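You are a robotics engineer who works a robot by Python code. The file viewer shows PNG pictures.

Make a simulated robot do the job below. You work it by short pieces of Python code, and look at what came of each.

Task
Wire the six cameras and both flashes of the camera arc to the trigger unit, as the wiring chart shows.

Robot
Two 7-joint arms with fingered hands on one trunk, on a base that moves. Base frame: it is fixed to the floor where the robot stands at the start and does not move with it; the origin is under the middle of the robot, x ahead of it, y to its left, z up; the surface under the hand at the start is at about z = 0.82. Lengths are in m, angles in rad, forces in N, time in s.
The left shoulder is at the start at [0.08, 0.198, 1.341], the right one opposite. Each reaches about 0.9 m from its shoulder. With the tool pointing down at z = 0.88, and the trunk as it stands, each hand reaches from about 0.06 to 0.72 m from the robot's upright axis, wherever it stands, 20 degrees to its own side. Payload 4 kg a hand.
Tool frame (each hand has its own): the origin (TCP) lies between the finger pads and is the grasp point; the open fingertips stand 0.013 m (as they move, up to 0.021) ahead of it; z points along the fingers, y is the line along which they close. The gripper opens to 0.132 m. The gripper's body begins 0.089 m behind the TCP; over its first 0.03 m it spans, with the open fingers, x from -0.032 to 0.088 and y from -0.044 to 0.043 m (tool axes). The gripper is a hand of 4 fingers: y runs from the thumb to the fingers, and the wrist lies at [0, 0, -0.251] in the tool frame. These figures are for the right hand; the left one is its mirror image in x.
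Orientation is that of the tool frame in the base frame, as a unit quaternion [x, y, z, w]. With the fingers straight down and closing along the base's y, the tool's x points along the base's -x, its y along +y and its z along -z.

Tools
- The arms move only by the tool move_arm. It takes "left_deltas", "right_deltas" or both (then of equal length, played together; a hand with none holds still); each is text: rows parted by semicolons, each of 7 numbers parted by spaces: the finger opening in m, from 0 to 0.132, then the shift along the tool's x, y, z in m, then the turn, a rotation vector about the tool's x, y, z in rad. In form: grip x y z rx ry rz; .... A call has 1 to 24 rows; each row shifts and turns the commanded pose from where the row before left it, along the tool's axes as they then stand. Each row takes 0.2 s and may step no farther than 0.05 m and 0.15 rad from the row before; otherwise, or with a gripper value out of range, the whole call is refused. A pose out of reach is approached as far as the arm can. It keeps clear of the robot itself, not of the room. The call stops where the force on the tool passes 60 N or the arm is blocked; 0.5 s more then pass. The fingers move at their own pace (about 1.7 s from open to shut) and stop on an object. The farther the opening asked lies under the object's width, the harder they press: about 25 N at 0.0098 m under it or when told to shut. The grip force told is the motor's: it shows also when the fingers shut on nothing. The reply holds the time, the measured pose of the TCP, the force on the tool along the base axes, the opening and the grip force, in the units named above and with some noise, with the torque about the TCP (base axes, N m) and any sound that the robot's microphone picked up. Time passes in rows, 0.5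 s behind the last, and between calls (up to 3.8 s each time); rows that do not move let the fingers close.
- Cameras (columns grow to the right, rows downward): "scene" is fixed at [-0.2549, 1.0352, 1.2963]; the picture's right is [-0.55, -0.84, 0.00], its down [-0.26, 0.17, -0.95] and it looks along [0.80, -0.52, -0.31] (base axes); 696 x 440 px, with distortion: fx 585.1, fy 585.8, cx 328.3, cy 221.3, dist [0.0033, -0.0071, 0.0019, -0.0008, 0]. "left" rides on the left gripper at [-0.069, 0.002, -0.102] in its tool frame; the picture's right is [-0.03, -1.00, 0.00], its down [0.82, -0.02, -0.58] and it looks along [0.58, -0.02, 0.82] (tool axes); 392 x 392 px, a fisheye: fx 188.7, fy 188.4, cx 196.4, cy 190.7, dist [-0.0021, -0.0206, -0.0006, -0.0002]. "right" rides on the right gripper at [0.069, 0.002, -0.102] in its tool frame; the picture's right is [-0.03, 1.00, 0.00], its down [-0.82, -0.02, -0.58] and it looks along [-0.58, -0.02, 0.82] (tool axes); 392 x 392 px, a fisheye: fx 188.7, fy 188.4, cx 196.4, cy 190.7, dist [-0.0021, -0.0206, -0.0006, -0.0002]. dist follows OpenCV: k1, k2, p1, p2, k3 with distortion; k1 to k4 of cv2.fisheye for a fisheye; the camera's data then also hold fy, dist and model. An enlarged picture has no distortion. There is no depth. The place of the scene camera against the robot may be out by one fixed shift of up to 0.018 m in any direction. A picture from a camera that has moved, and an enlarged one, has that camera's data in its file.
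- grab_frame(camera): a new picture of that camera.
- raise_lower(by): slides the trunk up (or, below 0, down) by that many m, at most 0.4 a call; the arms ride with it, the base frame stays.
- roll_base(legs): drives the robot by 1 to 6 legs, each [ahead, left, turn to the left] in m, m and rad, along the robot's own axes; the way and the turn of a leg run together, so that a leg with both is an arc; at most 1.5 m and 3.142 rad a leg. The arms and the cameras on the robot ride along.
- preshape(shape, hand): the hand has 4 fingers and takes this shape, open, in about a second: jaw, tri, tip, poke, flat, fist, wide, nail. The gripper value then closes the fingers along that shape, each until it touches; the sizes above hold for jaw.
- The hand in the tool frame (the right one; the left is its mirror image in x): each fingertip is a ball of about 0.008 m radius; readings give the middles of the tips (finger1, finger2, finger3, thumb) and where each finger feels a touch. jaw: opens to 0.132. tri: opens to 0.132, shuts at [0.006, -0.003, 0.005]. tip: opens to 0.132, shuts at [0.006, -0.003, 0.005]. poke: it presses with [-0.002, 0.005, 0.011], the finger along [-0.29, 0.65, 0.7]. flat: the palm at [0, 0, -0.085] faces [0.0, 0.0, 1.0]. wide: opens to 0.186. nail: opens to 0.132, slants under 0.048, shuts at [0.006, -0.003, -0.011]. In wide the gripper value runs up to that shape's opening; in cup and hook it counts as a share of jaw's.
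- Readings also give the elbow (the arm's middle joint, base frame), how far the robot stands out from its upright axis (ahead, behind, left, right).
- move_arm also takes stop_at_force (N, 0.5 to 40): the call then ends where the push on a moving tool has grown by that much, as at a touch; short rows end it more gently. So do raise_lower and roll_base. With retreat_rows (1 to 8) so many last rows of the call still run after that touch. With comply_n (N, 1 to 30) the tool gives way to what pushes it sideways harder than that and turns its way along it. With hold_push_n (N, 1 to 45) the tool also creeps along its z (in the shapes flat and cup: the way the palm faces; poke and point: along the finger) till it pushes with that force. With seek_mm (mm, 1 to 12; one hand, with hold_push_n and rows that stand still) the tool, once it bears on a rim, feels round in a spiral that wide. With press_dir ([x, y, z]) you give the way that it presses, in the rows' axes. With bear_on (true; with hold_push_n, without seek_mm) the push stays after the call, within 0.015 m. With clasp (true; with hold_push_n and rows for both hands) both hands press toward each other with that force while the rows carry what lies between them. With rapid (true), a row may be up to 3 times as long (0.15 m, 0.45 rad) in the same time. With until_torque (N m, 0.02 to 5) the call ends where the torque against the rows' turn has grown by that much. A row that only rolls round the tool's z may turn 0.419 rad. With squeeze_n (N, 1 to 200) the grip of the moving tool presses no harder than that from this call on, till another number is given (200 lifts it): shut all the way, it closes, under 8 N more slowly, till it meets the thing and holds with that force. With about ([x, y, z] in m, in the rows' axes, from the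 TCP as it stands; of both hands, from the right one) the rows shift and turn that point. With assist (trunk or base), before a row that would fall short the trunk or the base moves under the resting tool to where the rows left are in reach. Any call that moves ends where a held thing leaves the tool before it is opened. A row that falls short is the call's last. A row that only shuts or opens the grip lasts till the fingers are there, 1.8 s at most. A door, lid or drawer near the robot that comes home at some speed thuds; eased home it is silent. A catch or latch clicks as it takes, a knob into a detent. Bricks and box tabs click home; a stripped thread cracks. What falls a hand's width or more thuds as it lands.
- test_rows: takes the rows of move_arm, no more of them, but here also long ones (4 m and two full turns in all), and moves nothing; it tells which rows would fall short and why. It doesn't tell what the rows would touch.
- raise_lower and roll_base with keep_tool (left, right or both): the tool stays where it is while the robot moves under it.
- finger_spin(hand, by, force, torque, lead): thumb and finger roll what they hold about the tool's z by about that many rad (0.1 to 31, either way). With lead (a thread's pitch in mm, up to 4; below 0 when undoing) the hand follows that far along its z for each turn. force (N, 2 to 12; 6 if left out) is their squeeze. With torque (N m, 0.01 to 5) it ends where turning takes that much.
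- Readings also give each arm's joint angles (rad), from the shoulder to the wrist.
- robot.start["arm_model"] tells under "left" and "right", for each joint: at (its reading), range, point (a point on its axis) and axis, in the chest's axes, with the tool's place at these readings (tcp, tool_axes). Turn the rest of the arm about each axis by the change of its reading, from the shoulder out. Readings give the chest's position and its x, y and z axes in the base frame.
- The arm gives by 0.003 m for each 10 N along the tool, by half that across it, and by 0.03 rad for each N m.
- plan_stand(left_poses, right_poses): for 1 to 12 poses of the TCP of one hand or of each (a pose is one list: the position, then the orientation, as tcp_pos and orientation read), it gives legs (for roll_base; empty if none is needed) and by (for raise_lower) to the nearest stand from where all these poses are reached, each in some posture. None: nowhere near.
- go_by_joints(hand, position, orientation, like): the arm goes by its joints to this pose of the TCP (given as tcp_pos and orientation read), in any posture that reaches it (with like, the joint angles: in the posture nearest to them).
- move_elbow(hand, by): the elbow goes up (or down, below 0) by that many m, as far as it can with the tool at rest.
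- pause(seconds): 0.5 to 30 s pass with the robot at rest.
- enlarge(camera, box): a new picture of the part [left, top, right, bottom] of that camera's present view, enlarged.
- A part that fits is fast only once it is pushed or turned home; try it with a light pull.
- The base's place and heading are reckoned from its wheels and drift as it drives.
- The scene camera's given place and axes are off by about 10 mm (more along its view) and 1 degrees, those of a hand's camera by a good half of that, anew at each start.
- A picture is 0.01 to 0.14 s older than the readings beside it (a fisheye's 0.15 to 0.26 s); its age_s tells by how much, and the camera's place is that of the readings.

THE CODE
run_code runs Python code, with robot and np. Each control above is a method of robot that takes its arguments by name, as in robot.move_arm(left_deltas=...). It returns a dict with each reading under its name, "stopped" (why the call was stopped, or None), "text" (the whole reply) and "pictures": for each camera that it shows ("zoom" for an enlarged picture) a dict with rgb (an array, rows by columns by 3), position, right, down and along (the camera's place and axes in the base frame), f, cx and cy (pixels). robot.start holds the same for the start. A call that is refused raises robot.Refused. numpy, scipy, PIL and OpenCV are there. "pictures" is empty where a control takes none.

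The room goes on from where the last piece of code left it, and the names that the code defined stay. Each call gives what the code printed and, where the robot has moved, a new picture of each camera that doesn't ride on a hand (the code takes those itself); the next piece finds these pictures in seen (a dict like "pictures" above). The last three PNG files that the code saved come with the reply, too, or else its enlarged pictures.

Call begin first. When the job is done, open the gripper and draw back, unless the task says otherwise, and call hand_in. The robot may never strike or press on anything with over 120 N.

Request:
begin()

```text
The code runs in /workdir/runs/start0.
t: 0.0
left_tcp_pos: [0.4185, 0.4819, 0.9858]
left_orientation: [0.001, 1.0, 0.001, 0.0]
left_wrist_force: [0.4, 1.0, 0.0]
left_moment: [0.03, -0.02, 0.02]
left_gripper_width: 0.132
left_finger_force: 0.1
left_shape: jaw
left_fingertips: [[-0.0181, 0.0734, 0.0054], [0.0182, 0.0741, 0.0045], [0.0174, -0.0737, 0.0049], [-0.0173, -0.0741, 0.0045]]
left_joint angles: [0.703, -0.188, 1.485, 0.635, 0.986, -2.503, 1.854]
left_elbow: [0.1892, 0.2879, 1.165]
right_tcp_pos: [0.5747, 0.0895, 1.0266]
right_orientation: [0.0, 1.0, 0.0, -0.002]
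right_wrist_force: [-0.7, -0.9, 0.0]
right_moment: [-0.03, -0.03, -0.01]
right_gripper_width: 0.1319
right_finger_force: 0.1
right_shape: jaw
right_fingertips: [[0.0178, 0.0744, 0.0049], [-0.0179, 0.0743, 0.0056], [-0.0183, -0.0744, 0.0052], [0.0188, -0.0741, 0.0047]]
right_joint angles: [-0.527, 0.717, 0.422, 0.89, 1.953, 2.744, 0.911]
right_elbow: [0.3207, -0.0591, 1.176]
trunk travel left (down, up): [-0.75, 0.09]
robot x, y, heading: [0.0015, 0.0001, -0.002]
stands out: [0.633, 0.275, 0.566, 0.288]
chest position: [0.0034, 0.0022, 1.3406]
chest axes: [[1.0, 0.0, -0.0025], [0.0, 1.0, -0.0016], [0.0025, 0.0016, 1.0]]
at 0 s; pictures: scene
```

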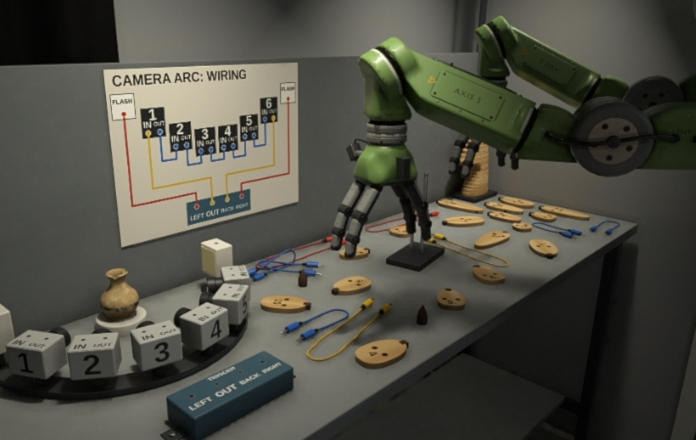

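```python
from PIL import Image
import cv2
print(robot.start.keys())
print(robot.start['arm_model'])
def save(p,name,scale=1):
    im=Image.fromarray(p['rgb'])
    if scale!=1: im=im.resize((int(im.width*scale),int(im.height*scale)),Image.LANCZOS)
    im.save(name)
r=robot.enlarge(camera='scene',box=[95,55,315,255]); save(r['pictures']['zoom'],'a.png')
print({k:v for k,v in r['pictures']['zoom'].items() if k!='rgb'}, r['pictures']['zoom']['rgb'].shape)
r=robot.grab_frame(camera='left'); save(r['pictures']['left'],'b.png',2)
print({k:v for k,v in r['pictures']['left'].items() if k!='rgb'})
r=robot.grab_frame(camera='right'); save(r['pictures']['right'],'c.png',2)
print(r['text'])
```

```text
dict_keys(['stopped', 'text', 't', 'left_tcp_pos', 'left_orientation', 'left_wrist_force', 'left_moment', 'left_gripper_width', 'left_finger_force', 'left_shape', 'left_fingertips', 'left_joint angles', 'left_elbow', 'right_tcp_pos', 'right_orientation', 'right_wrist_force', 'right_moment', 'right_gripper_width', 'right_finger_force', 'right_shape', 'right_fingertips', 'right_joint angles', 'right_elbow', 'trunk travel left (down, up)', 'robot x, y, heading', 'stands out', 'chest position', 'chest axes', 'pictures', 'arm_model'])
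{'left': {'at': [0.70284, -0.18797, 1.48562, 0.63547, 0.98541, -2.50228, 1.85284], 'range': [[-1.8675, 1.8675], [-1.15192, 2.16421], [-0.45379, 1.65806], [0.03491, 2.56563], [-2.86234, 2.86234], [-2.86234, 2.86234], [-3.00197, 3.00197]], 'point': [[0.0763, 0.1952, 0.1007], [0.0766, 0.1954, 0.0007], [0.0531, 0.1753, -0.1644], [0.1839, 0.2862, -0.1745], [0.2633, 0.3534, -0.1733], [0.4111, 0.4787, -0.0991], [0.4115, 0.479, -0.1691]], 'axis': [[-0.0025, -0.0016, 1.0], [0.6464, -0.763, 0.0004], [0.6464, -0.763, 0.0004], [0.6464, -0.763, 0.0004], [-0.7125, -0.6039, -0.3573], [-0.2441, -0.8336, 0.4956], [-0.0045, -0.0042, 1.0]], 'slides': [False, False, False, False, False, False, False], 'tcp': [0.4123, 0.4798, -0.3505], 'tool_axes': [[-1.0, 0.0009, -0.0045], [0.0009, 1.0, 0.0042], [0.0045, 0.0042, -1.0]]}, 'right': {'at': [-0.52761, 0.71733, 0.42167, 0.89064, 1.9532, 2.74436, 0.91036], 'range': [[-1.8675, 1.8675], [-1.15192, 2.16421], [-0.45379, 1.65806], [0.03491, 2.56563], [-2.86234, 2.86234], [-2.86234, 2.86234], [-3.00197, 3.00197]], 'point': [[0.0764, -0.1999, 0.1001], [0.0766, -0.1997, 0.0], [0.1723, -0.1439, -0.1262], [0.3172, -0.0595, -0.1633], [0.4066, -0.0074, -0.152], [0.5671, 0.0862, -0.0596], [0.5674, 0.0863, -0.1296]], 'axis': [[0.0025, 0.0016, -1.0], [0.5035, -0.864, -0.0001], [0.5035, -0.864, -0.0001], [0.5035, -0.864, -0.0001], [0.7735, 0.4508, 0.4456], [0.5334, 0.685, -0.4963], [0.0041, 0.0024, -1.0]], 'slides': [False, False, False, False, False, False, False], 'tcp': [0.5681, 0.0868, -0.3109], 'tool_axes': [[-1.0, 0.0002, -0.0041], [0.0002, 1.0, 0.0024], [0.0041, 0.0024, -1.0]]}}
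{'position': array([-0.2549,  1.0352,  1.2963]), 'right': array([-0.5474, -0.8369,  0.    ]), 'down': array([-0.2572,  0.1682, -0.9516]), 'along': array([ 0.7964, -0.5209, -0.3073]), 'f': 1288.4, 'cx': 619.2, 'cy': 366.3, 'age_s': 0.031} (441, 696, 3)
{'position': array([0.4875, 0.4843, 1.0871]), 'right': array([ 2.410e-02, -9.997e-01, -9.000e-04]), 'down': array([-0.8152, -0.0202,  0.5789]), 'along': array([-0.5787, -0.0132, -0.8154]), 'f': 188.7, 'cx': 196.4, 'cy': 190.7, 'fy': 188.4, 'dist': array([-0.0021, -0.0206, -0.0006, -0.0002]), 'model': 'fisheye', 'age_s': 0.183}
taken
at 0 s; pictures: a.png, b.png, c.png
```

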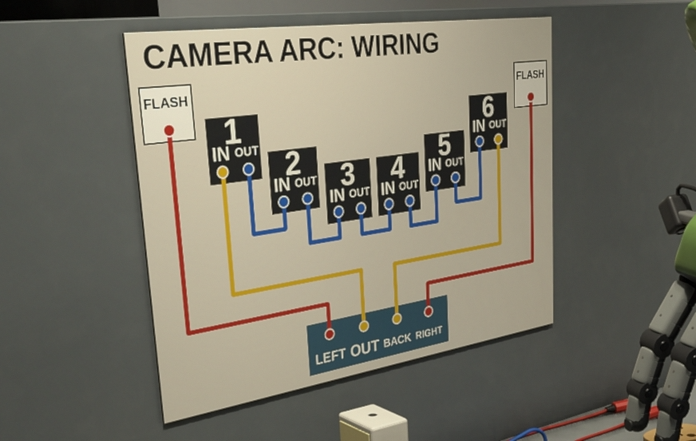

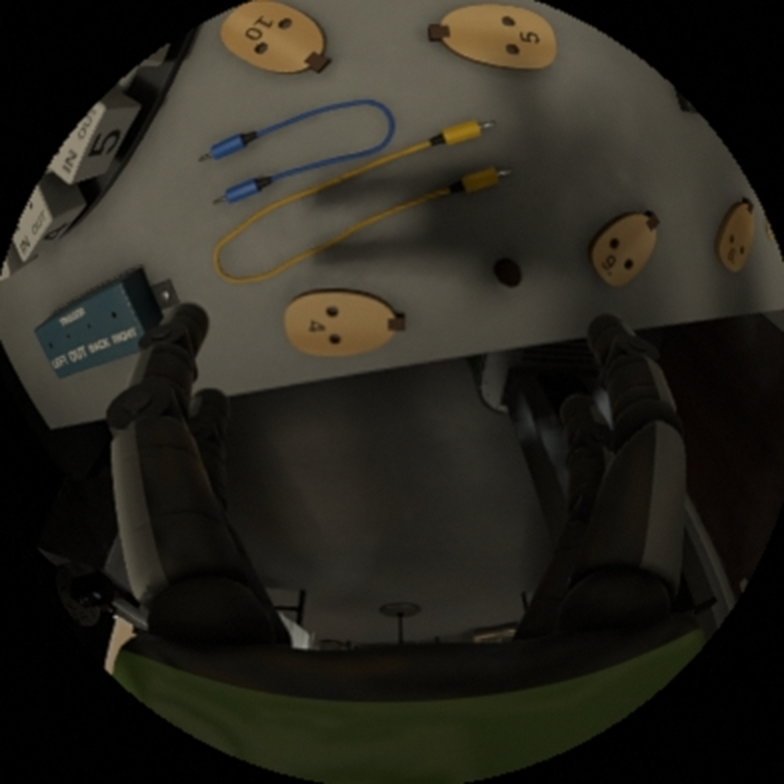

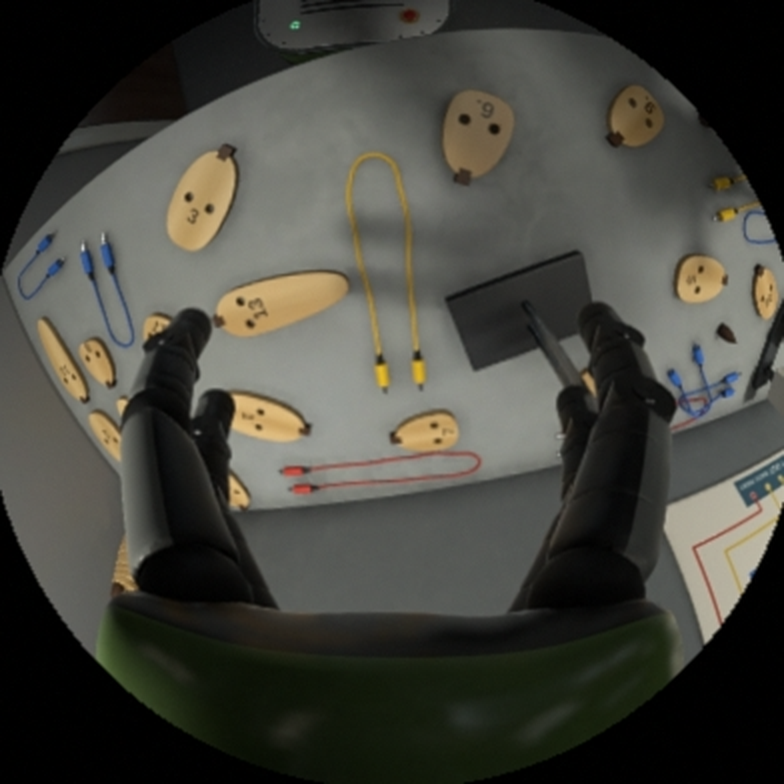

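```python
r=robot.enlarge(camera='scene',box=[0,230,300,440]); save(r['pictures']['zoom'],'a.png',1.5)
r=robot.enlarge(camera='scene',box=[190,210,450,380]); save(r['pictures']['zoom'],'b.png',1.5)
r=robot.enlarge(camera='scene',box=[380,150,660,330]); save(r['pictures']['zoom'],'c.png',1.5)
```

```text
at 0 s; pictures: a.png, b.png, c.png
```

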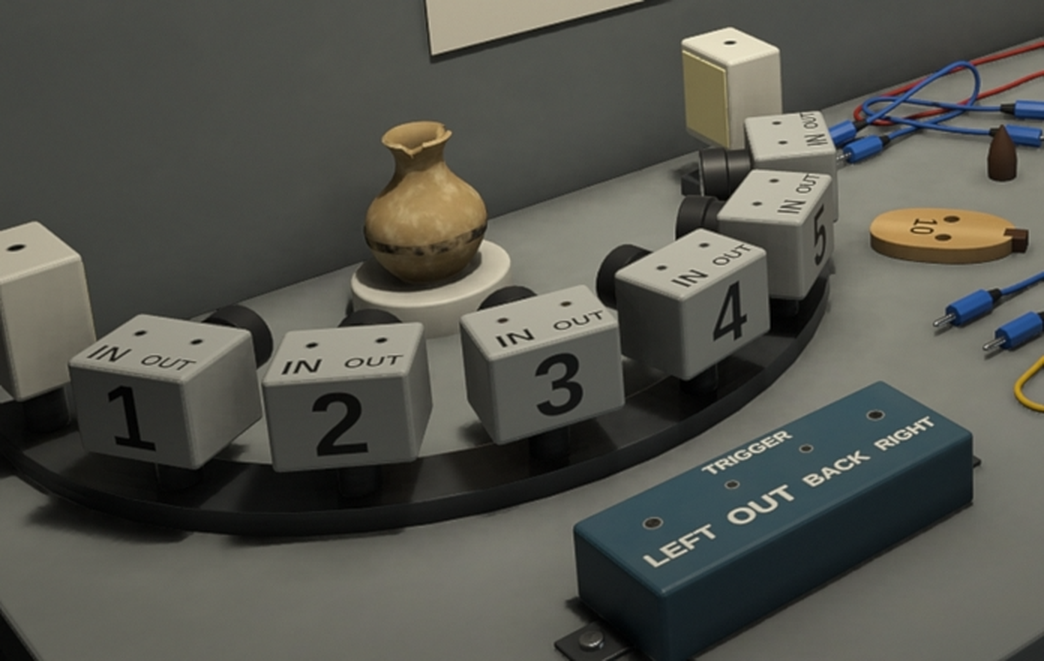

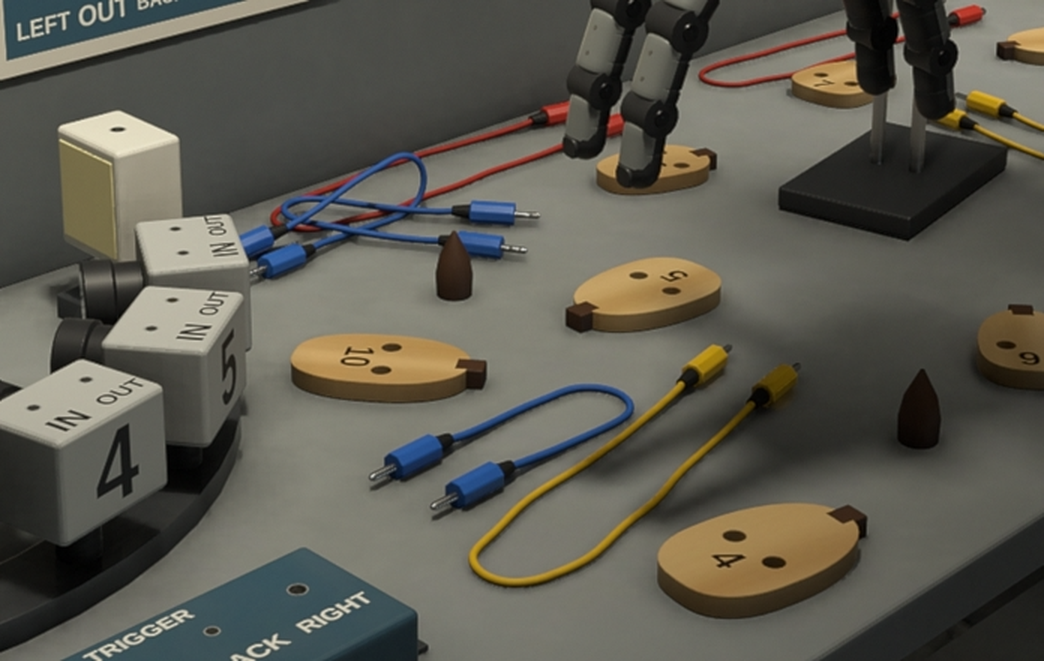

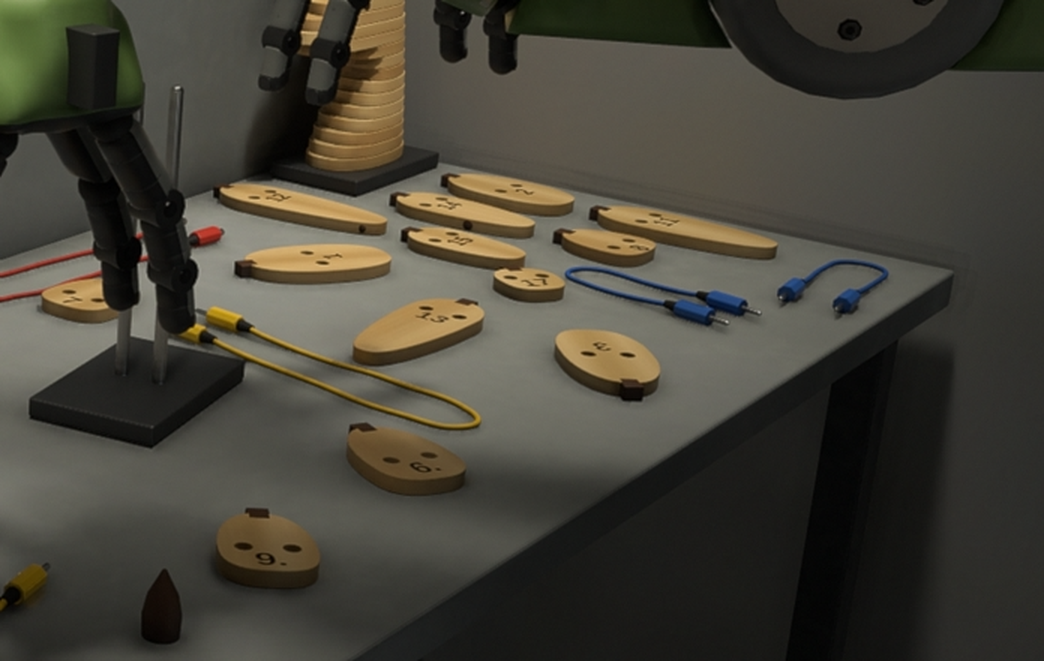

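```python
src='''
import numpy as np, cv2, time
from PIL import Image, ImageDraw
from scipy.spatial.transform import Rotation as Rot
np.set_printoptions(precision=4,suppress=True,linewidth=160)
def unit(v):
    v=np.asarray(v,float); return v/np.linalg.norm(v)
def camR(p): return np.stack([p['right'],p['down'],p['along']],1)
def raycam(p,u,v):
    fx=p['f']; fy=p.get('fy',fx)
    K=np.array([[fx,0,p['cx']],[0,fy,p['cy']],[0,0,1.]])
    if p.get('model')=='fisheye':
        x=(u-p['cx'])/fx; y=(v-p['cy'])/fy; td=np.hypot(x,y); k=p['dist']; t=td
        for _ in range(20):
            f=t*(1+k[0]*t**2+k[1]*t**4+k[2]*t**6+k[3]*t**8)-td
            df=1+3*k[0]*t**2+5*k[1]*t**4+7*k[2]*t**6+9*k[3]*t**8
            t-=f/df
        s=np.sin(t)/max(td,1e-9)
        return np.array([x*s,y*s,np.cos(t)])
    if p.get('dist') is not None:
        q=cv2.undistortPoints(np.array([[[u,v]]],float),K,np.array(p['dist'],float))[0,0]
        return unit([q[0],q[1],1])
    return unit([(u-p['cx'])/fx,(v-p['cy'])/fy,1])
def ray(p,u,v): return np.array(p['position'],float), unit(camR(p)@raycam(p,u,v))
def onz(p,u,v,z):
    o,d=ray(p,u,v); return o+d*(z-o[2])/d[2]
def projc(p,c):
    c=np.asarray(c,float)
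    fx=p['f']; fy=p.get('fy',fx)
    if p.get('model')=='fisheye':
        r=np.hypot(c[...,0],c[...,1]); t=np.arctan2(r,c[...,2]); k=p['dist']
        td=t*(1+k[0]*t**2+k[1]*t**4+k[2]*t**6+k[3]*t**8); s=td/np.maximum(r,1e-9)
        return np.stack([p['cx']+fx*c[...,0]*s,p['cy']+fy*c[...,1]*s],-1)
    x=c[...,0]/c[...,2]; y=c[...,1]/c[...,2]
    if p.get('dist') is not None:
        k1,k2,p1,p2,k3=p['dist']; r2=x*x+y*y; a=1+k1*r2+k2*r2**2+k3*r2**3
        x,y=x*a+2*p1*x*y+p2*(r2+2*x*x), y*a+p1*(r2+2*y*y)+2*p2*x*y
    return np.stack([p['cx']+fx*x,p['cy']+fy*y],-1)
def proj(p,X): return projc(p,(np.asarray(X,float)-p['position'])@camR(p))
def tri(rays):
    A=np.zeros((3,3)); b=np.zeros(3)
    for o,d in rays:
        M=np.eye(3)-np.outer(d,d); A+=M; b+=M@o
    X=np.linalg.solve(A,b)
    return X,[float(np.linalg.norm(np.cross(X-o,d))) for o,d in rays]
def save(p,name,scale=1,gain=1):
    a=p['rgb'] if isinstance(p,dict) else p
    if gain!=1: a=np.clip(a.astype(float)*gain,0,255).astype(np.uint8)
    im=Image.fromarray(a)
    if scale!=1: im=im.resize((int(im.width*scale),int(im.height*scale)),Image.LANCZOS)
    im.save(name)
def ortho(p,x0,x1,y0,y1,z,res=0.001,grid=0.05,gain=1):
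    # top view: picture up = +x, picture left = +y
    xs=np.arange(x1,x0,-res); ys=np.arange(y1,y0,-res)
    X=np.stack(np.broadcast_arrays(xs[:,None],ys[None,:],z),-1)
    uv=proj(p,X).astype(np.float32)
    im=cv2.remap(p['rgb'],uv[...,0],uv[...,1],cv2.INTER_CUBIC)
    im=np.clip(im.astype(float)*gain,0,255).astype(np.uint8)
    if grid:
        ov=im.copy()
        for x in np.arange(np.ceil(x0/grid)*grid,x1,grid):
            r=int(round((x1-x)/res)); cv2.line(ov,(0,r),(im.shape[1],r),(0,255,255),1)
        for y in np.arange(np.ceil(y0/grid)*grid,y1,grid):
            c=int(round((y1-y)/res)); cv2.line(ov,(c,0),(c,im.shape[0]),(0,255,255),1)
        im=cv2.addWeighted(im,0.8,ov,0.2,0)
        for x in np.arange(np.ceil(x0/grid)*grid,x1,grid):
            r=int(round((x1-x)/res)); cv2.putText(im,'%.2f'%x,(0,r-2),0,0.38,(0,255,255),1,cv2.LINE_AA)
        for y in np.arange(np.ceil(y0/grid)*grid,y1,grid):
            c=int(round((y1-y)/res)); cv2.putText(im,'%.2f'%y,(c+1,10),0,0.38,(0,255,255),1,cv2.LINE_AA)
    return im
'''
open('geo.py','w').write(src); exec(src)
S=robot.grab_frame(camera='scene')['pictures']['scene']
L=robot.grab_frame(camera='left')['pictures']['left']
Rr=robot.grab_frame(camera='right')['pictures']['right']
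save(ortho(S,0.2,1.1,-0.6,1.2,0.82,res=0.0014,grid=0.1,gain=1.3),'a.png')
save(ortho(Rr,0.2,1.1,-0.6,0.8,0.82,res=0.0012,grid=0.1,gain=1.3),'b.png')
save(ortho(L,0.2,0.7,0.1,1.0,0.82,res=0.0008,grid=0.1,gain=1.6),'c.png')
```

```text
at 0 s; pictures: a.png, b.png, c.png
```

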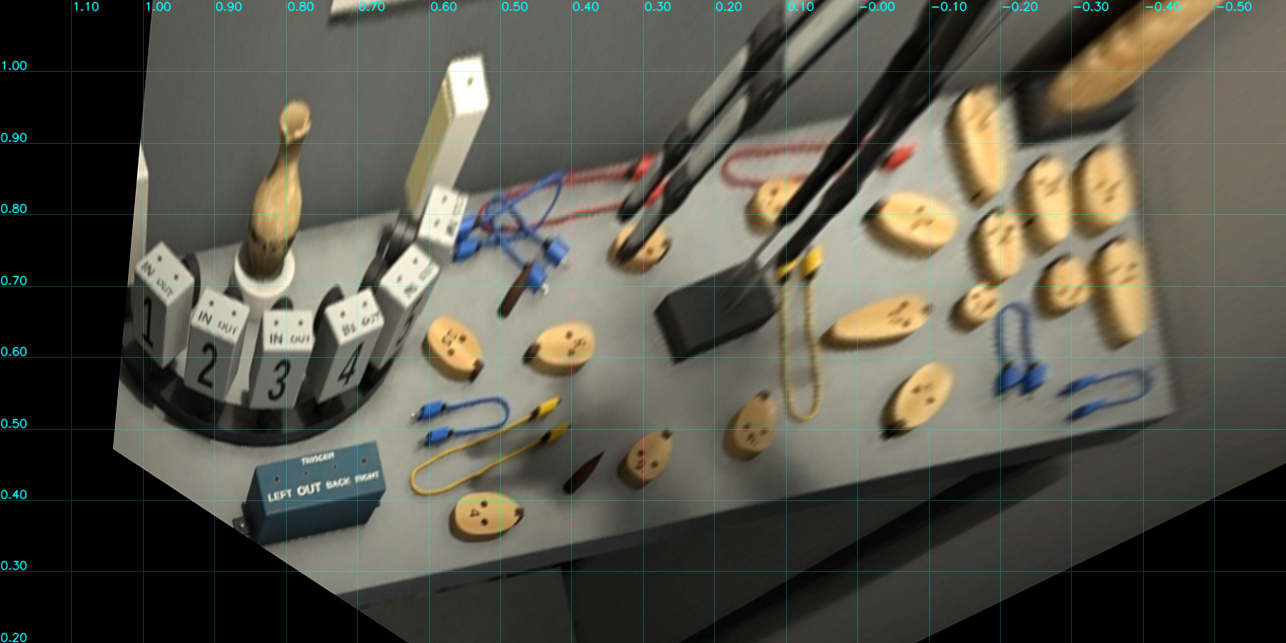

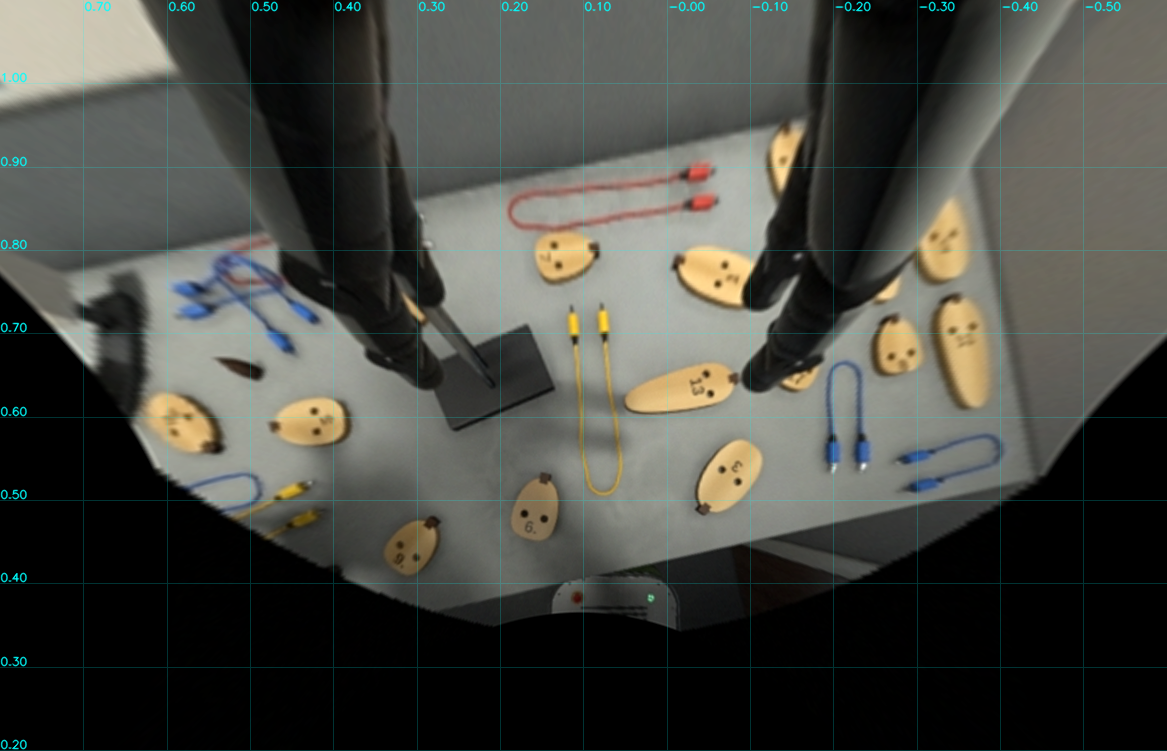

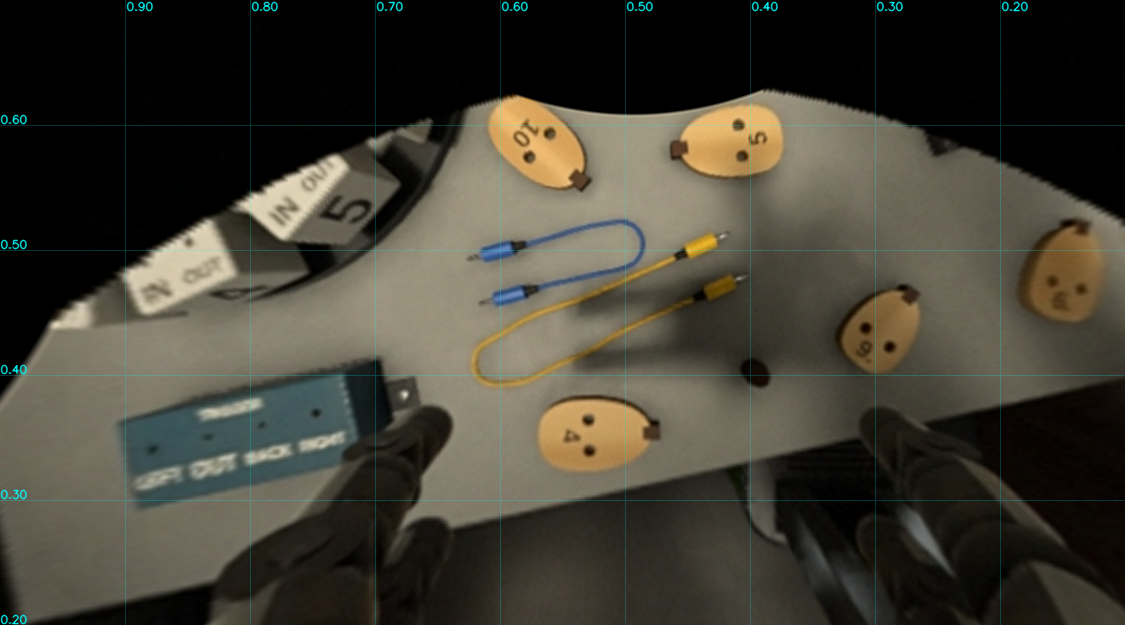

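```python
src2='''
ST={'r':robot.start,'grip':{'left':0.132,'right':0.132}}
def upd(r):
    if 'left_tcp_pos' in r: ST['r']=r
    return r
def pose(h,r=None):
    r=r or ST['r']
    return np.array(r[h+'_tcp_pos'],float), Rot.from_quat(r[h+'_orientation']).as_matrix()
def quat(R): return [float(x) for x in Rot.from_matrix(R).as_quat()]
def nrows(p0,R0,p1,R1,step=0.04,rstep=0.13):
    return max(1,int(np.ceil(max(np.linalg.norm(p1-p0)/step,Rot.from_matrix(R0.T@R1).magnitude()/rstep))))
def interp(p0,R0,p1,R1,n):
    rv=Rot.from_matrix(R0.T@R1).as_rotvec()
    return [(p0+(p1-p0)*i/n,R0@Rot.from_rotvec(rv*i/n).as_matrix()) for i in range(1,n+1)]
def torows(p0,R0,path,g):
    rows=[]
    for i,(p,R) in enumerate(path):
        d=R0.T@(p-p0); w=Rot.from_matrix(R0.T@R).as_rotvec()
        gi=g[i] if hasattr(g,'__len__') else g
        rows.append('%.4f %.5f %.5f %.5f %.5f %.5f %.5f'%(gi,*d,*w)); p0,R0=p,R
    return rows
def brief(r=None,hs=('left','right')):
    r=r or ST['r']
    for h in hs:
        p,R=pose(h,r)
        print(h,'p',p,'z',R[:,2].round(3),'y',R[:,1].round(3),'F',r[h+'_wrist_force'],'w',r[h+'_gripper_width'],'gf',r[h+'_finger_force'],'q',r[h+'_joint angles'])
    print('t',r['t'],'base',r['robot x, y, heading'],'stopped',r['stopped'],extra(r))
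def extra(r):
    known=('t:','left_tcp','left_ori','left_wrist','left_moment','left_gripper','left_finger_f','left_fingertips','left_shape','left_joint','left_elbow','right_tcp','right_ori','right_wrist','right_moment','right_gripper','right_finger_f','right_fingertips','right_shape','right_joint','right_elbow','trunk travel','robot x','stands out','chest')
    return [l for l in r['text'].split('\\n') if not l.startswith(known)]
def go(h,p=None,R=None,g=None,step=0.04,rstep=0.13,test=False,**kw):
    p0,R0=pose(h)
    p=p0 if p is None else np.array(p,float); R=R0 if R is None else R
    if g is not None and not test: ST['grip'][h]=g
    rows=torows(p0,R0,interp(p0,R0,p,R,nrows(p0,R0,p,R,step,rstep)),ST['grip'][h])
    if test: return robot.test_rows(**{h+'_deltas':';'.join(rows[:24])})['text']
    for i in range(0,len(rows),24):
        r=upd(robot.move_arm(**{h+'_deltas':';'.join(rows[i:i+24])},**kw))
        if r['stopped']: print('STOP',r['stopped']); break
    return r
def go2(pl,Rl,pr,Rr,step=0.04,rstep=0.13,test=False,**kw):
    a=pose('left'); b=pose('right')
    pl=a[0] if pl is None else np.array(pl,float); pr=b[0] if pr is None else np.array(pr,float)
    Rl=a[1] if Rl is None else Rl; Rr=b[1] if Rr is None else Rr
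    n=max(nrows(*a,pl,Rl,step,rstep),nrows(*b,pr,Rr,step,rstep))
    ra=torows(*a,interp(*a,pl,Rl,n),ST['grip']['left']); rb=torows(*b,interp(*b,pr,Rr,n),ST['grip']['right'])
    if test: return robot.test_rows(left_deltas=';'.join(ra[:24]),right_deltas=';'.join(rb[:24]))['text']
    for i in range(0,n,24):
        r=upd(robot.move_arm(left_deltas=';'.join(ra[i:i+24]),right_deltas=';'.join(rb[i:i+24]),**kw))
        if r['stopped']: print('STOP',r['stopped']); break
    return r
def grip(h,g,n=1,**kw):
    ST['grip'][h]=g
    return upd(robot.move_arm(**{h+'_deltas':';'.join(['%.4f 0 0 0 0 0 0'%g]*n)},**kw))
def grab(c): return robot.grab_frame(camera=c)['pictures'][c]
def zoom(c,box): return robot.enlarge(camera=c,box=[int(b) for b in box])['pictures']['zoom']
'''
open('mot.py','w').write(src2); exec(src2)
r=go2(pose('left')[0]+[0,0,0.14],None,pose('right')[0]+[0,0,0.12],None)
brief(); print(r['pictures'].keys())
for sh in ['tri','nail','tip']:
    r=upd(robot.preshape(shape=sh,hand='left')); print(sh,r['left_fingertips'],r['left_gripper_width'])
    for g in [0.03,0.013]:
        r=grip('left',g); print(g,r['left_fingertips'],r['left_gripper_width'])
    save(zoom('scene',[280,0,480,200]),sh+'.png')
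```

```text
left p [0.4184 0.4835 1.0712] z [-0.002  0.    -1.   ] y [ 0.002  1.    -0.   ] F [0.7, -0.4, 0.6] w 0.132 gf 0.0 q [0.703, -0.119, 1.588, 0.574, 1.227, -2.789, 2.094]
right p [0.5736 0.0897 1.1167] z [-0.004 -0.002 -1.   ] y [-0.     1.    -0.002] F [0.0, 1.0, 0.2] w 0.1319 gf 0.1 q [-0.529, 0.719, 0.742, 0.602, 1.834, 2.875, 0.792]
t 1.1 base [0.0015, 0.0001, -0.002] stopped None ['left hand out of reach, approached as far as the arm can: row 3 (row 3: joint 3, 6 at its end (1 is at the shoulder); short by 0.019 m and 0.0 rad)', "left joints allow a turn about the tool's z of: [5.061, -0.698]", "right joints allow a turn about the tool's z of: [2.094, -4.014]"]
dict_keys([])
tri [[-0.0181, 0.0734, 0.0054], [0.0182, 0.0741, 0.0045], [0.0174, -0.0737, 0.0049], [-0.0173, -0.0741, 0.0045]] 0.132
0.03 [[-0.0181, 0.0231, 0.0047], [0.0182, 0.0226, 0.0044], [0.0176, -0.0231, 0.0052], [-0.0177, -0.0234, 0.0052]] 0.03
0.013 [[-0.0178, 0.008, 0.0033], [0.0182, 0.0091, 0.0035], [0.0175, -0.0088, 0.0034], [-0.0183, -0.0106, 0.0048]] 0.0116
nail [[-0.0176, 0.0728, 0.0053], [0.0181, 0.0738, 0.0053], [0.019, -0.074, 0.0058], [-0.0187, -0.0732, 0.0055]] 0.1234
0.03 [[-0.0174, 0.0198, -0.0119], [0.0182, 0.019, -0.0124], [0.0182, -0.0191, -0.0118], [-0.0175, -0.0236, -0.012]] 0.0289
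0.013 [[-0.019, 0.0141, -0.0113], [0.0188, 0.0143, -0.0104], [0.0188, -0.0139, -0.0109], [-0.0176, -0.0134, -0.011]] 0.0112
tip [[-0.0173, 0.0728, 0.0051], [0.0183, 0.0721, 0.0055], [0.0183, -0.0724, 0.0062], [-0.0173, -0.0716, 0.0058]] 0.1241
0.03 [[-0.0182, 0.0188, 0.004], [0.0178, 0.0167, 0.0042], [0.0189, -0.0166, 0.0044], [-0.0176, -0.0209, 0.0039]] 0.0279
0.013 [[-0.0173, 0.0092, 0.003], [0.0174, 0.0094, 0.0028], [0.0177, -0.0087, 0.0031], [-0.0174, -0.0098, 0.0035]] 0.0113
at 16 s; pictures: scene, tri.png, nail.png, tip.png
```

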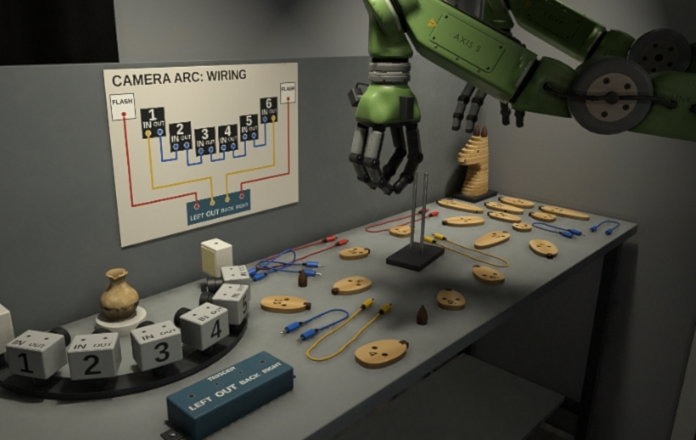

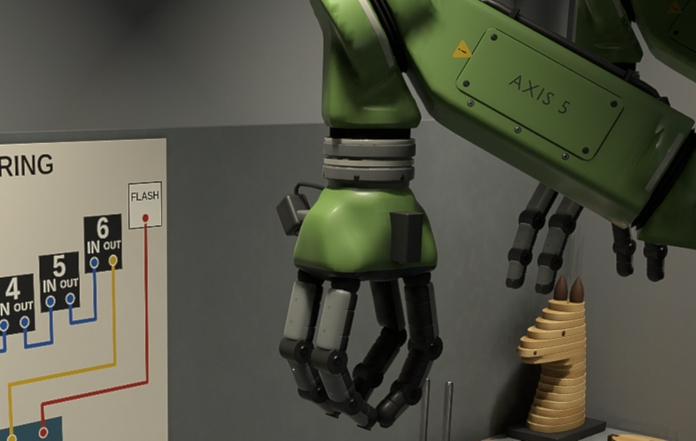

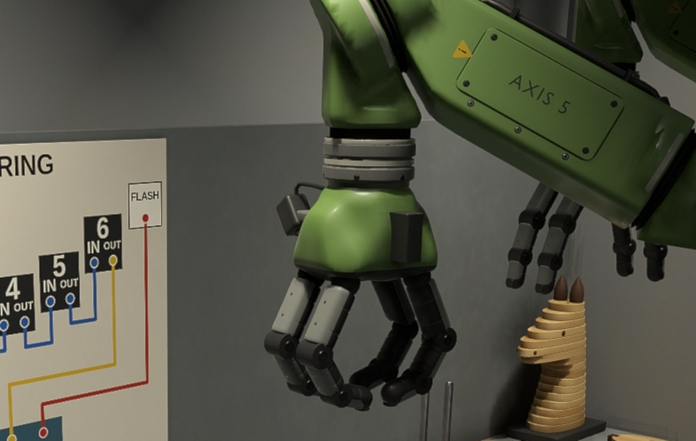

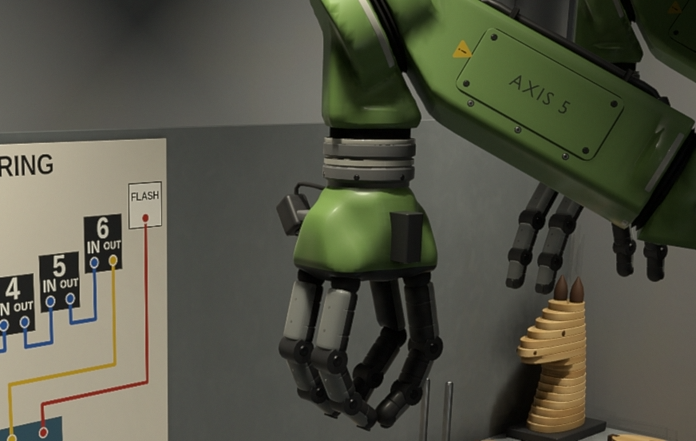

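```python
src3='''
from scipy.optimize import least_squares
AM=robot.start['arm_model']
def _rod(a,t):
    K=np.array([[0,-a[2],a[1]],[a[2],0,-a[0]],[-a[1],a[0],0]]); return np.eye(3)+np.sin(t)*K+(1-np.cos(t))*K@K
_M={}
for h in ('left','right'):
    m=AM[h]; Rt=np.array(m['tool_axes']).T; U,_,V=np.linalg.svd(Rt)
    _M[h]=dict(at=np.array(m['at']),pt=np.array(m['point']),ax=np.array([unit(a) for a in m['axis']]),tcp=np.array(m['tcp']),R=U@V,lo=np.array(m['range'])[:,0],hi=np.array(m['range'])[:,1])
def fk(h,q):
    m=_M[h]; R=np.eye(3); t=np.zeros(3); P=[]; A=[]
    for i in range(7):
        P.append(R@m['pt'][i]+t); A.append(R@m['ax'][i])
        Ri=_rod(m['ax'][i],q[i]-m['at'][i]); t=t+R@(m['pt'][i]-Ri@m['pt'][i]); R=R@Ri
    return R@m['tcp']+t,R@m['R'],np.array(P),np.array(A)
def chest(r=None):
    r=r or ST['r']; return np.array(r['chest position']),np.array(r['chest axes']).T
def chest_at(x,y,th,z): return np.array([x,y,z]),_rod([0,0,1],th)
def ik(h,p,R,q0,C=None,mg=0.05,it=60):
    c,Rc=C or chest(); p=Rc.T@(np.array(p)-c); R=Rc.T@R; m=_M[h]
    lo=m['lo']+mg; hi=m['hi']-mg; q=np.clip(np.array(q0,float),lo,hi)
    for _ in range(it):
        t,Rt,P,A=fk(h,q); e=np.r_[p-t,0.3*Rot.from_matrix(R@Rt.T).as_rotvec()]
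        if np.linalg.norm(e)<2e-4: break
        J=np.vstack([np.cross(A,t-P).T,0.3*A.T]); w=np.ones(7)
        for _ in range(3):
            Jw=J*w; dq=w*(Jw.T@np.linalg.solve(Jw@Jw.T+2e-4*np.eye(6),e))
            bad=((q<=lo+1e-6)&(dq<0))|((q>=hi-1e-6)&(dq>0))
            if not bad.any(): break
            w[bad]=0
        q=np.clip(q+dq*min(1,0.4/max(abs(dq).max(),1e-9)),lo,hi)
    return q,float(np.linalg.norm(e))
def margin(h,q): m=_M[h]; return float(np.minimum(q-m['lo'],m['hi']-q).min())
def links(h,q,C=None):
    c,Rc=C or chest(); t,Rt,P,A=fk(h,q); return np.vstack([P,t])@Rc.T+c
def iks(h,p,R,C=None,n=30,mg=0.1,seed=0):
    rng=np.random.default_rng(seed); m=_M[h]; out=[]
    for _ in range(n):
        q,e=ik(h,p,R,rng.uniform(m['lo'],m['hi']),C,mg)
        if e<1e-3: out.append(q)
    return out
def frame(z,x):
    z=unit(z); x=np.array(x,float); x=unit(x-z*(x@z)); return np.stack([x,np.cross(z,x),z],1)
def hd(a): return np.array([np.cos(a),np.sin(a),0.])
UP=np.array([0,0,1.])
SG={'left':-1,'right':1}   # camera side is SG*x
def Rhand(h,yaw,pitch):
    # tool z heads along yaw, pitch below the horizontal; the camera is on top / ahead
    z=hd(yaw)*np.cos(pitch)-UP*np.sin(pitch); c=hd(yaw)*np.sin(pitch)+UP*np.cos(pitch)
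    return frame(z,SG[h]*c)
'''
open('kin.py','w').write(src3); exec(src3)
for h in ('left','right'):
    q=np.array(ST['r'][h+'_joint angles']); c,Rc=chest(); t,Rt,P,A=fk(h,q)
    print(Rc@t+c,pose(h)[0],Rot.from_matrix((Rc@Rt).T@pose(h)[1]).as_rotvec())
    print(links(h,q))
t0=time.time()
C=chest_at(0,0,0,1.34)
for pitch in [0,0.8,1.57]:
  for yaw in [-0.8,0,0.8]:
    s=iks('left',[0.65,0.05,0.93],Rhand('left',yaw,pitch),C,n=16)
    print('pitch',pitch,'yaw',yaw,len(s))
    for q in sorted(s,key=lambda q:-margin('left',q))[:3]: print('   ',q.round(2),'minz',links('left',q,C)[:7,2].round(2))
print(time.time()-t0)
```

```text
[0.4145 0.4819 1.0756] [0.4174 0.4819 1.0714] [0.0022 0.004  0.0021]
[[0.0803 0.1986 1.4664]
 [0.0803 0.1986 1.3664]
 [0.0642 0.1849 1.1997]
 [0.1943 0.2952 1.2197]
 [0.2732 0.362  1.2322]
 [0.4139 0.4813 1.327 ]
 [0.4142 0.4815 1.257 ]
 [0.4145 0.4819 1.0756]]
[0.5698 0.0898 1.119 ] [0.5724 0.0902 1.1178] [0.0023 0.004  0.0001]
[[ 0.0804 -0.1965  1.4664]
 [ 0.0803 -0.1965  1.3663]
 [ 0.1756 -0.1408  1.2398]
 [ 0.323  -0.0546  1.2576]
 [ 0.412  -0.0026  1.2721]
 [ 0.5698  0.0897  1.3703]
 [ 0.5698  0.0897  1.3003]
 [ 0.5698  0.0898  1.119 ]]
pitch 0 yaw -0.8 4
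    [ 0.09  0.21 -0.01  1.18  2.   -1.05  0.05] minz [1.44 1.34 1.18 1.02 0.97 0.93 0.93]
    [ 0.09  0.12  0.21  1.04 -1.69  1.06  2.6 ] minz [1.44 1.34 1.17 1.03 0.97 0.93 0.93]
    [ 0.09  0.38 -0.34  1.36  1.99 -1.05  0.06] minz [1.44 1.34 1.18 1.02 0.97 0.93 0.93]
pitch 0 yaw 0 10
    [-0.43 -0.1   0.34  1.15  1.07  0.53  0.27] minz [1.44 1.34 1.17 1.02 0.97 0.93 0.93]
    [-0.43 -0.05  0.24  1.22  1.1   0.53  0.24] minz [1.44 1.34 1.17 1.01 0.96 0.93 0.93]
    [-0.43 -0.28  0.82  0.73 -1.99 -0.6  -2.35] minz [1.44 1.34 1.18 1.05 0.99 0.93 0.93]
pitch 0 yaw 0.8 0
pitch 0.8 yaw -0.8 2
    [-0.04  0.12  0.52  1.22  0.97 -1.52  1.26] minz [1.44 1.34 1.17 1.06 1.05 1.11 1.06]
    [-0.04 -0.13  1.45  0.18  0.93 -1.15  0.92] minz [1.44 1.34 1.17 1.17 1.12 1.11 1.06]
pitch 0.8 yaw 0 5
    [-0.35 -0.03  0.64  1.25  0.11 -1.34  2.32] minz [1.44 1.34 1.17 1.06 1.05 1.11 1.06]
    [-0.35  0.27  0.03  1.66  2.47  1.46 -1.65] minz [1.44 1.34 1.18 1.03 1.03 1.11 1.06]
    [-0.35 -0.05  0.69  1.21  2.5   1.33 -1.57] minz [1.44 1.34 1.17 1.06 1.05 1.11 1.06]
pitch 0.8 yaw 0.8 6
    [-0.54  0.43  0.42  0.86  1.82  1.83 -0.84] minz [1.44 1.34 1.19 1.1  1.08 1.11 1.06]
    [-0.54  0.51  0.2   1.04  1.8   1.87 -0.89] minz [1.44 1.34 1.19 1.09 1.07 1.11 1.06]
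    [-0.54  0.7  -0.19  1.27  1.79  1.9  -0.92] minz [1.44 1.34 1.21 1.08 1.07 1.11 1.06]
pitch 1.57 yaw -0.8 3
    [-0.25  0.77  0.33  0.6   0.72 -2.1   1.74] minz [1.44 1.34 1.22 1.18 1.15 1.18 1.11]
    [-0.25  0.74  0.58  0.26  2.52  1.94 -2.75] minz [1.44 1.34 1.22 1.21 1.18 1.18 1.11]
    [-0.25  0.76  0.64  0.13  2.55  1.87 -2.72] minz [1.44 1.34 1.22 1.23 1.19 1.18 1.11]
pitch 1.57 yaw 0 5
    [-0.25  0.85  0.11  0.79  2.38  2.17 -2.08] minz [1.44 1.34 1.23 1.16 1.14 1.18 1.11]
    [-0.25  0.79  0.28  0.64  2.41  2.12 -2.05] minz [1.44 1.34 1.22 1.17 1.15 1.18 1.11]
    [-0.25  0.75  0.44  0.46  2.46  2.04 -2.  ] minz [1.44 1.34 1.22 1.19 1.16 1.18 1.11]
pitch 1.57 yaw 0.8 6
    [-0.25  0.81  0.23  0.69  2.4   2.14 -1.26] minz [1.44 1.34 1.22 1.17 1.15 1.18 1.11]
    [-0.25  0.94 -0.09  0.92  2.36  2.21 -1.3 ] minz [1.44 1.34 1.24 1.16 1.14 1.18 1.11]
    [-0.25  0.96 -0.13  0.94  2.36  2.21 -1.3 ] minz [1.44 1.34 1.24 1.16 1.14 1.18 1.11]
3.8217990398406982
at 16 s; pictures: none, as the robot has not moved
```

```python
r=upd(robot.preshape(shape='jaw',hand='left')); ST['grip']['left']=0.132
q0=np.array(ST['r']['left_joint angles'])
Rg=Rhand('left',1.5,0.35); pg=[0.30,0.62,1.15]
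q,e=ik('left',pg,Rg,q0); print(q,e); print(links('left',q))
print(go('left',pg,Rg,test=True))
```

```text
[ 0.7416 -0.4485  0.791   1.9214 -0.311  -1.4967  2.5946] 3.9329784200583453e-05
[[0.0803 0.1986 1.4664]
 [0.0803 0.1986 1.3664]
 [0.0266 0.1493 1.215 ]
 [0.0932 0.2104 1.0689]
 [0.1656 0.2766 1.1035]
 [0.2833 0.3844 1.2361]
 [0.288  0.45   1.2122]
 [0.3    0.62   1.15  ]]
every row is in reach
left fingertips at the last pose, as now bent (base frame): [[0.226, 0.636, 1.166], [0.226, 0.623, 1.132], [0.371, 0.613, 1.133], [0.374, 0.625, 1.167]]
at 17 s; pictures: scene
```

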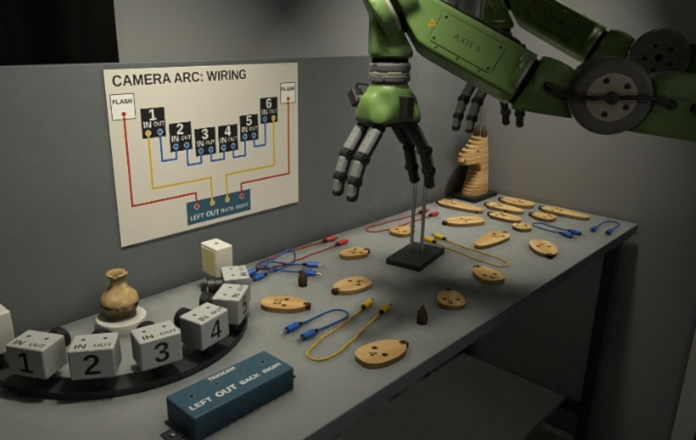

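```python
r=go('left',pg,Rg); brief()
L=grab('left'); save(L,'a.png',2,1.8)
r=go('left',[0.22,0.62,1.15],Rhand('left',2.0,0.1)); brief()
L=grab('left'); save(L,'b.png',2,1.8)
```

```text
left p [0.2986 0.6186 1.1508] z [ 0.068  0.937 -0.343] y [-0.998  0.07  -0.006] F [-0.5, -0.3, 0.5] w 0.1316 gf 0.0 q [0.747, -0.52, 0.941, 1.871, -0.291, -1.515, 2.587]
right p [0.5724 0.0903 1.1179] z [-0.004 -0.002 -1.   ] y [-0.     1.    -0.002] F [-0.5, 0.1, -0.1] w 0.1319 gf 0.0 q [-0.529, 0.738, 0.805, 0.524, 1.824, 2.883, 0.782]
t 20.1 base [0.0015, 0.0001, -0.002] stopped None ["left joints allow a turn about the tool's z of: [4.887, -0.349]"]
left p [0.2203 0.622  1.152 ] z [-0.41   0.907 -0.095] y [-0.912 -0.411  0.006] F [-1.0, -0.1, 0.8] w 0.1316 gf 0.1 q [0.681, -0.356, 0.764, 1.792, -0.819, -1.71, 3.0]
right p [0.5723 0.0901 1.1183] z [-0.004 -0.002 -1.   ] y [-0.     1.    -0.002] F [0.4, -0.1, -0.5] w 0.1319 gf 0.0 q [-0.529, 0.78, 0.89, 0.394, 1.824, 2.883, 0.782]
t 21.8 base [0.0015, 0.0001, -0.002] stopped None ["left joints allow a turn about the tool's z of: [5.934, 0.0]"]
at 22 s; pictures: scene, a.png, b.png
```

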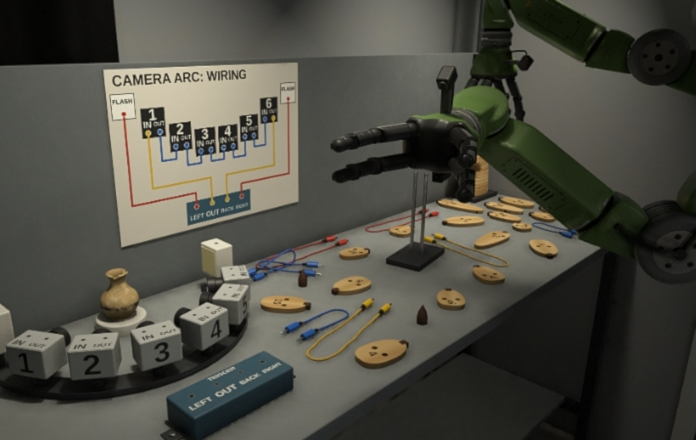

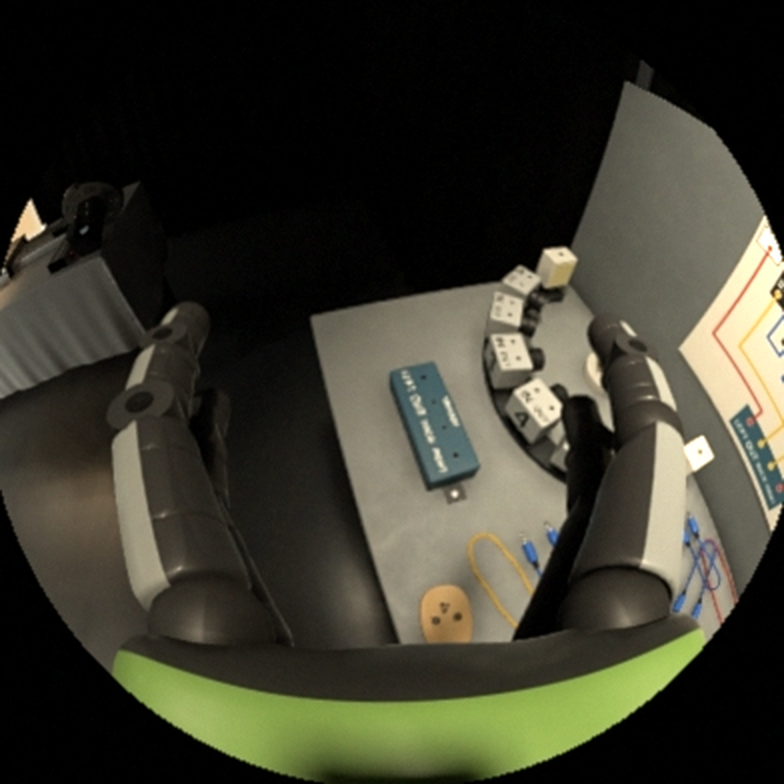

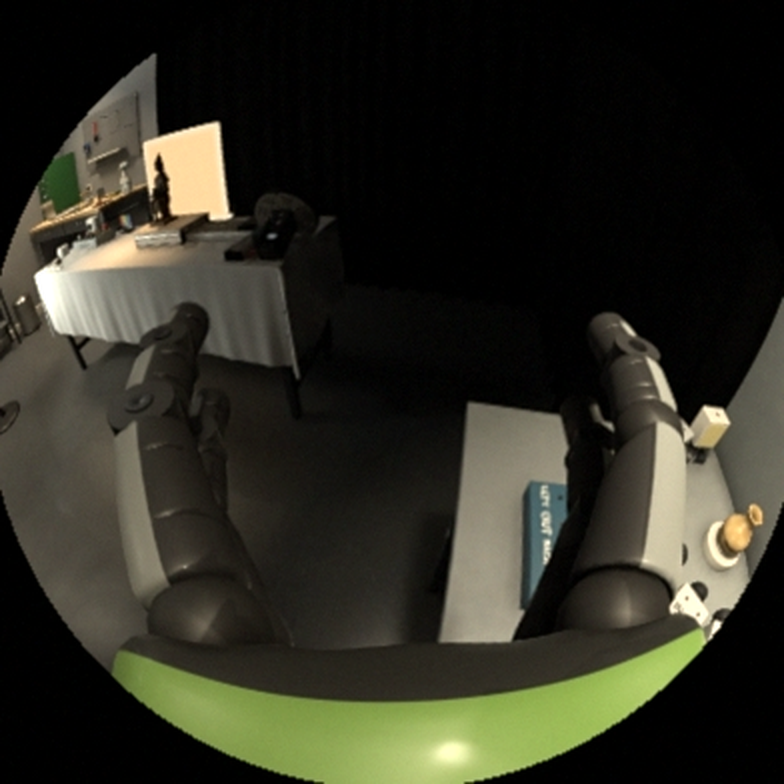

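```python
print('other table leg',onz(L,295/2,415/2,0),onz(L,82/2,368/2,0),onz(L,328/2,360/2,0))
print('our corner',onz(L,468/2,402/2,0.82),onz(L,440/2,638/2,0.82))
print('edge',onz(S,640,223,0.82),onz(S,500,300,0.82),onz(S,400,375,0.82))
print(L)
print(ST['r']['text'])
```

```text
other table leg [-0.6155  1.4297  0.    ] [-2.2752  1.0478  0.    ] [-0.6945  1.8484  0.    ]
our corner [0.1975 0.9764 0.82  ] [0.28  0.623 0.82 ]
edge [ 0.5205 -0.4523  0.82  ] [0.4036 0.2205 0.82  ] [0.3116 0.5394 0.82  ]
{'position': array([0.2575, 0.5358, 1.2298]), 'right': array([0.9103, 0.4135, 0.0192]), 'down': array([ 0.2839, -0.5899, -0.756 ]), 'along': array([-0.3012,  0.6936, -0.6544]), 'f': 188.7, 'cx': 196.4, 'cy': 190.7, 'fy': 188.4, 'dist': array([-0.0021, -0.0206, -0.0006, -0.0002]), 'model': 'fisheye', 'age_s': 0.175, 'rgb': array([[[0, 0, 0],
        [0, 0, 0],
        [0, 1, 0],
        ...,
        [0, 1, 0],
        [0, 1, 0],
        [0, 0, 0]],

       [[0, 0, 0],
        [0, 1, 0],
        [0, 1, 1],
        ...,
        [0, 1, 0],
        [0, 1, 1],
        [0, 0, 0]],

       [[0, 0, 0],
        [0, 0, 0],
        [0, 0, 0],
        ...,
        [0, 0, 0],
        [0, 0, 0],
        [0, 0, 0]],

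       ...,

       [[0, 0, 0],
        [0, 0, 1],
        [0, 0, 0],
        ...,
        [0, 0, 0],
        [1, 0, 0],
        [2, 0, 0]],

       [[0, 0, 0],
        [0, 0, 1],
        [0, 0, 0],
        ...,
        [0, 0, 0],
        [0, 0, 0],
        [0, 0, 0]],

       [[0, 0, 0],
        [1, 1, 1],
        [0, 0, 0],
        ...,
        [1, 1, 0],
        [1, 2, 1],
        [0, 1, 1]]], shape=(392, 392, 3), dtype=uint8)}
t: 21.8
left_tcp_pos: [0.2203, 0.622, 1.152]
left_orientation: [0.62, -0.403, -0.566, -0.363]
left_wrist_force: [-1.0, -0.1, 0.8]
left_moment: [0.01, -0.02, -0.01]
left_gripper_width: 0.1316
left_finger_force: 0.1
left_shape: jaw
left_fingertips: [[-0.0181, 0.0748, 0.0048], [0.018, 0.0738, 0.0041], [0.0183, -0.0737, 0.0043], [-0.0186, -0.0742, 0.0051]]
left_joint angles: [0.681, -0.356, 0.764, 1.792, -0.819, -1.71, 3.0]
left_elbow: [0.1123, 0.2262, 1.0278]
right_tcp_pos: [0.5723, 0.0901, 1.1183]
right_orientation: [0.0, 1.0, -0.001, -0.002]
right_wrist_force: [0.4, -0.1, -0.5]
right_moment: [0.02, -0.01, 0.03]
right_gripper_width: 0.1319
right_finger_force: 0.0
right_shape: jaw
right_fingertips: [[0.0178, 0.0744, 0.0049], [-0.0179, 0.0743, 0.0056], [-0.0183, -0.0744, 0.0052], [0.0188, -0.0741, 0.0047]]
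right_joint angles: [-0.529, 0.78, 0.89, 0.394, 1.824, 2.883, 0.782]
right_elbow: [0.3236, -0.0574, 1.2563]
left joints allow a turn about the tool's z of: [5.934, 0.0]
trunk travel left (down, up): [-0.751, 0.089]
robot x, y, heading: [0.0015, 0.0001, -0.002]
stands out: [0.634, 0.275, 0.669, 0.289]
chest position: [0.0025, 0.0013, 1.3241]
chest axes: [[1.0, 0.0, -0.0022], [0.0, 1.0, -0.0015], [0.0022, 0.0015, 1.0]]
at 22 s; pictures: none, as the robot has not moved
```

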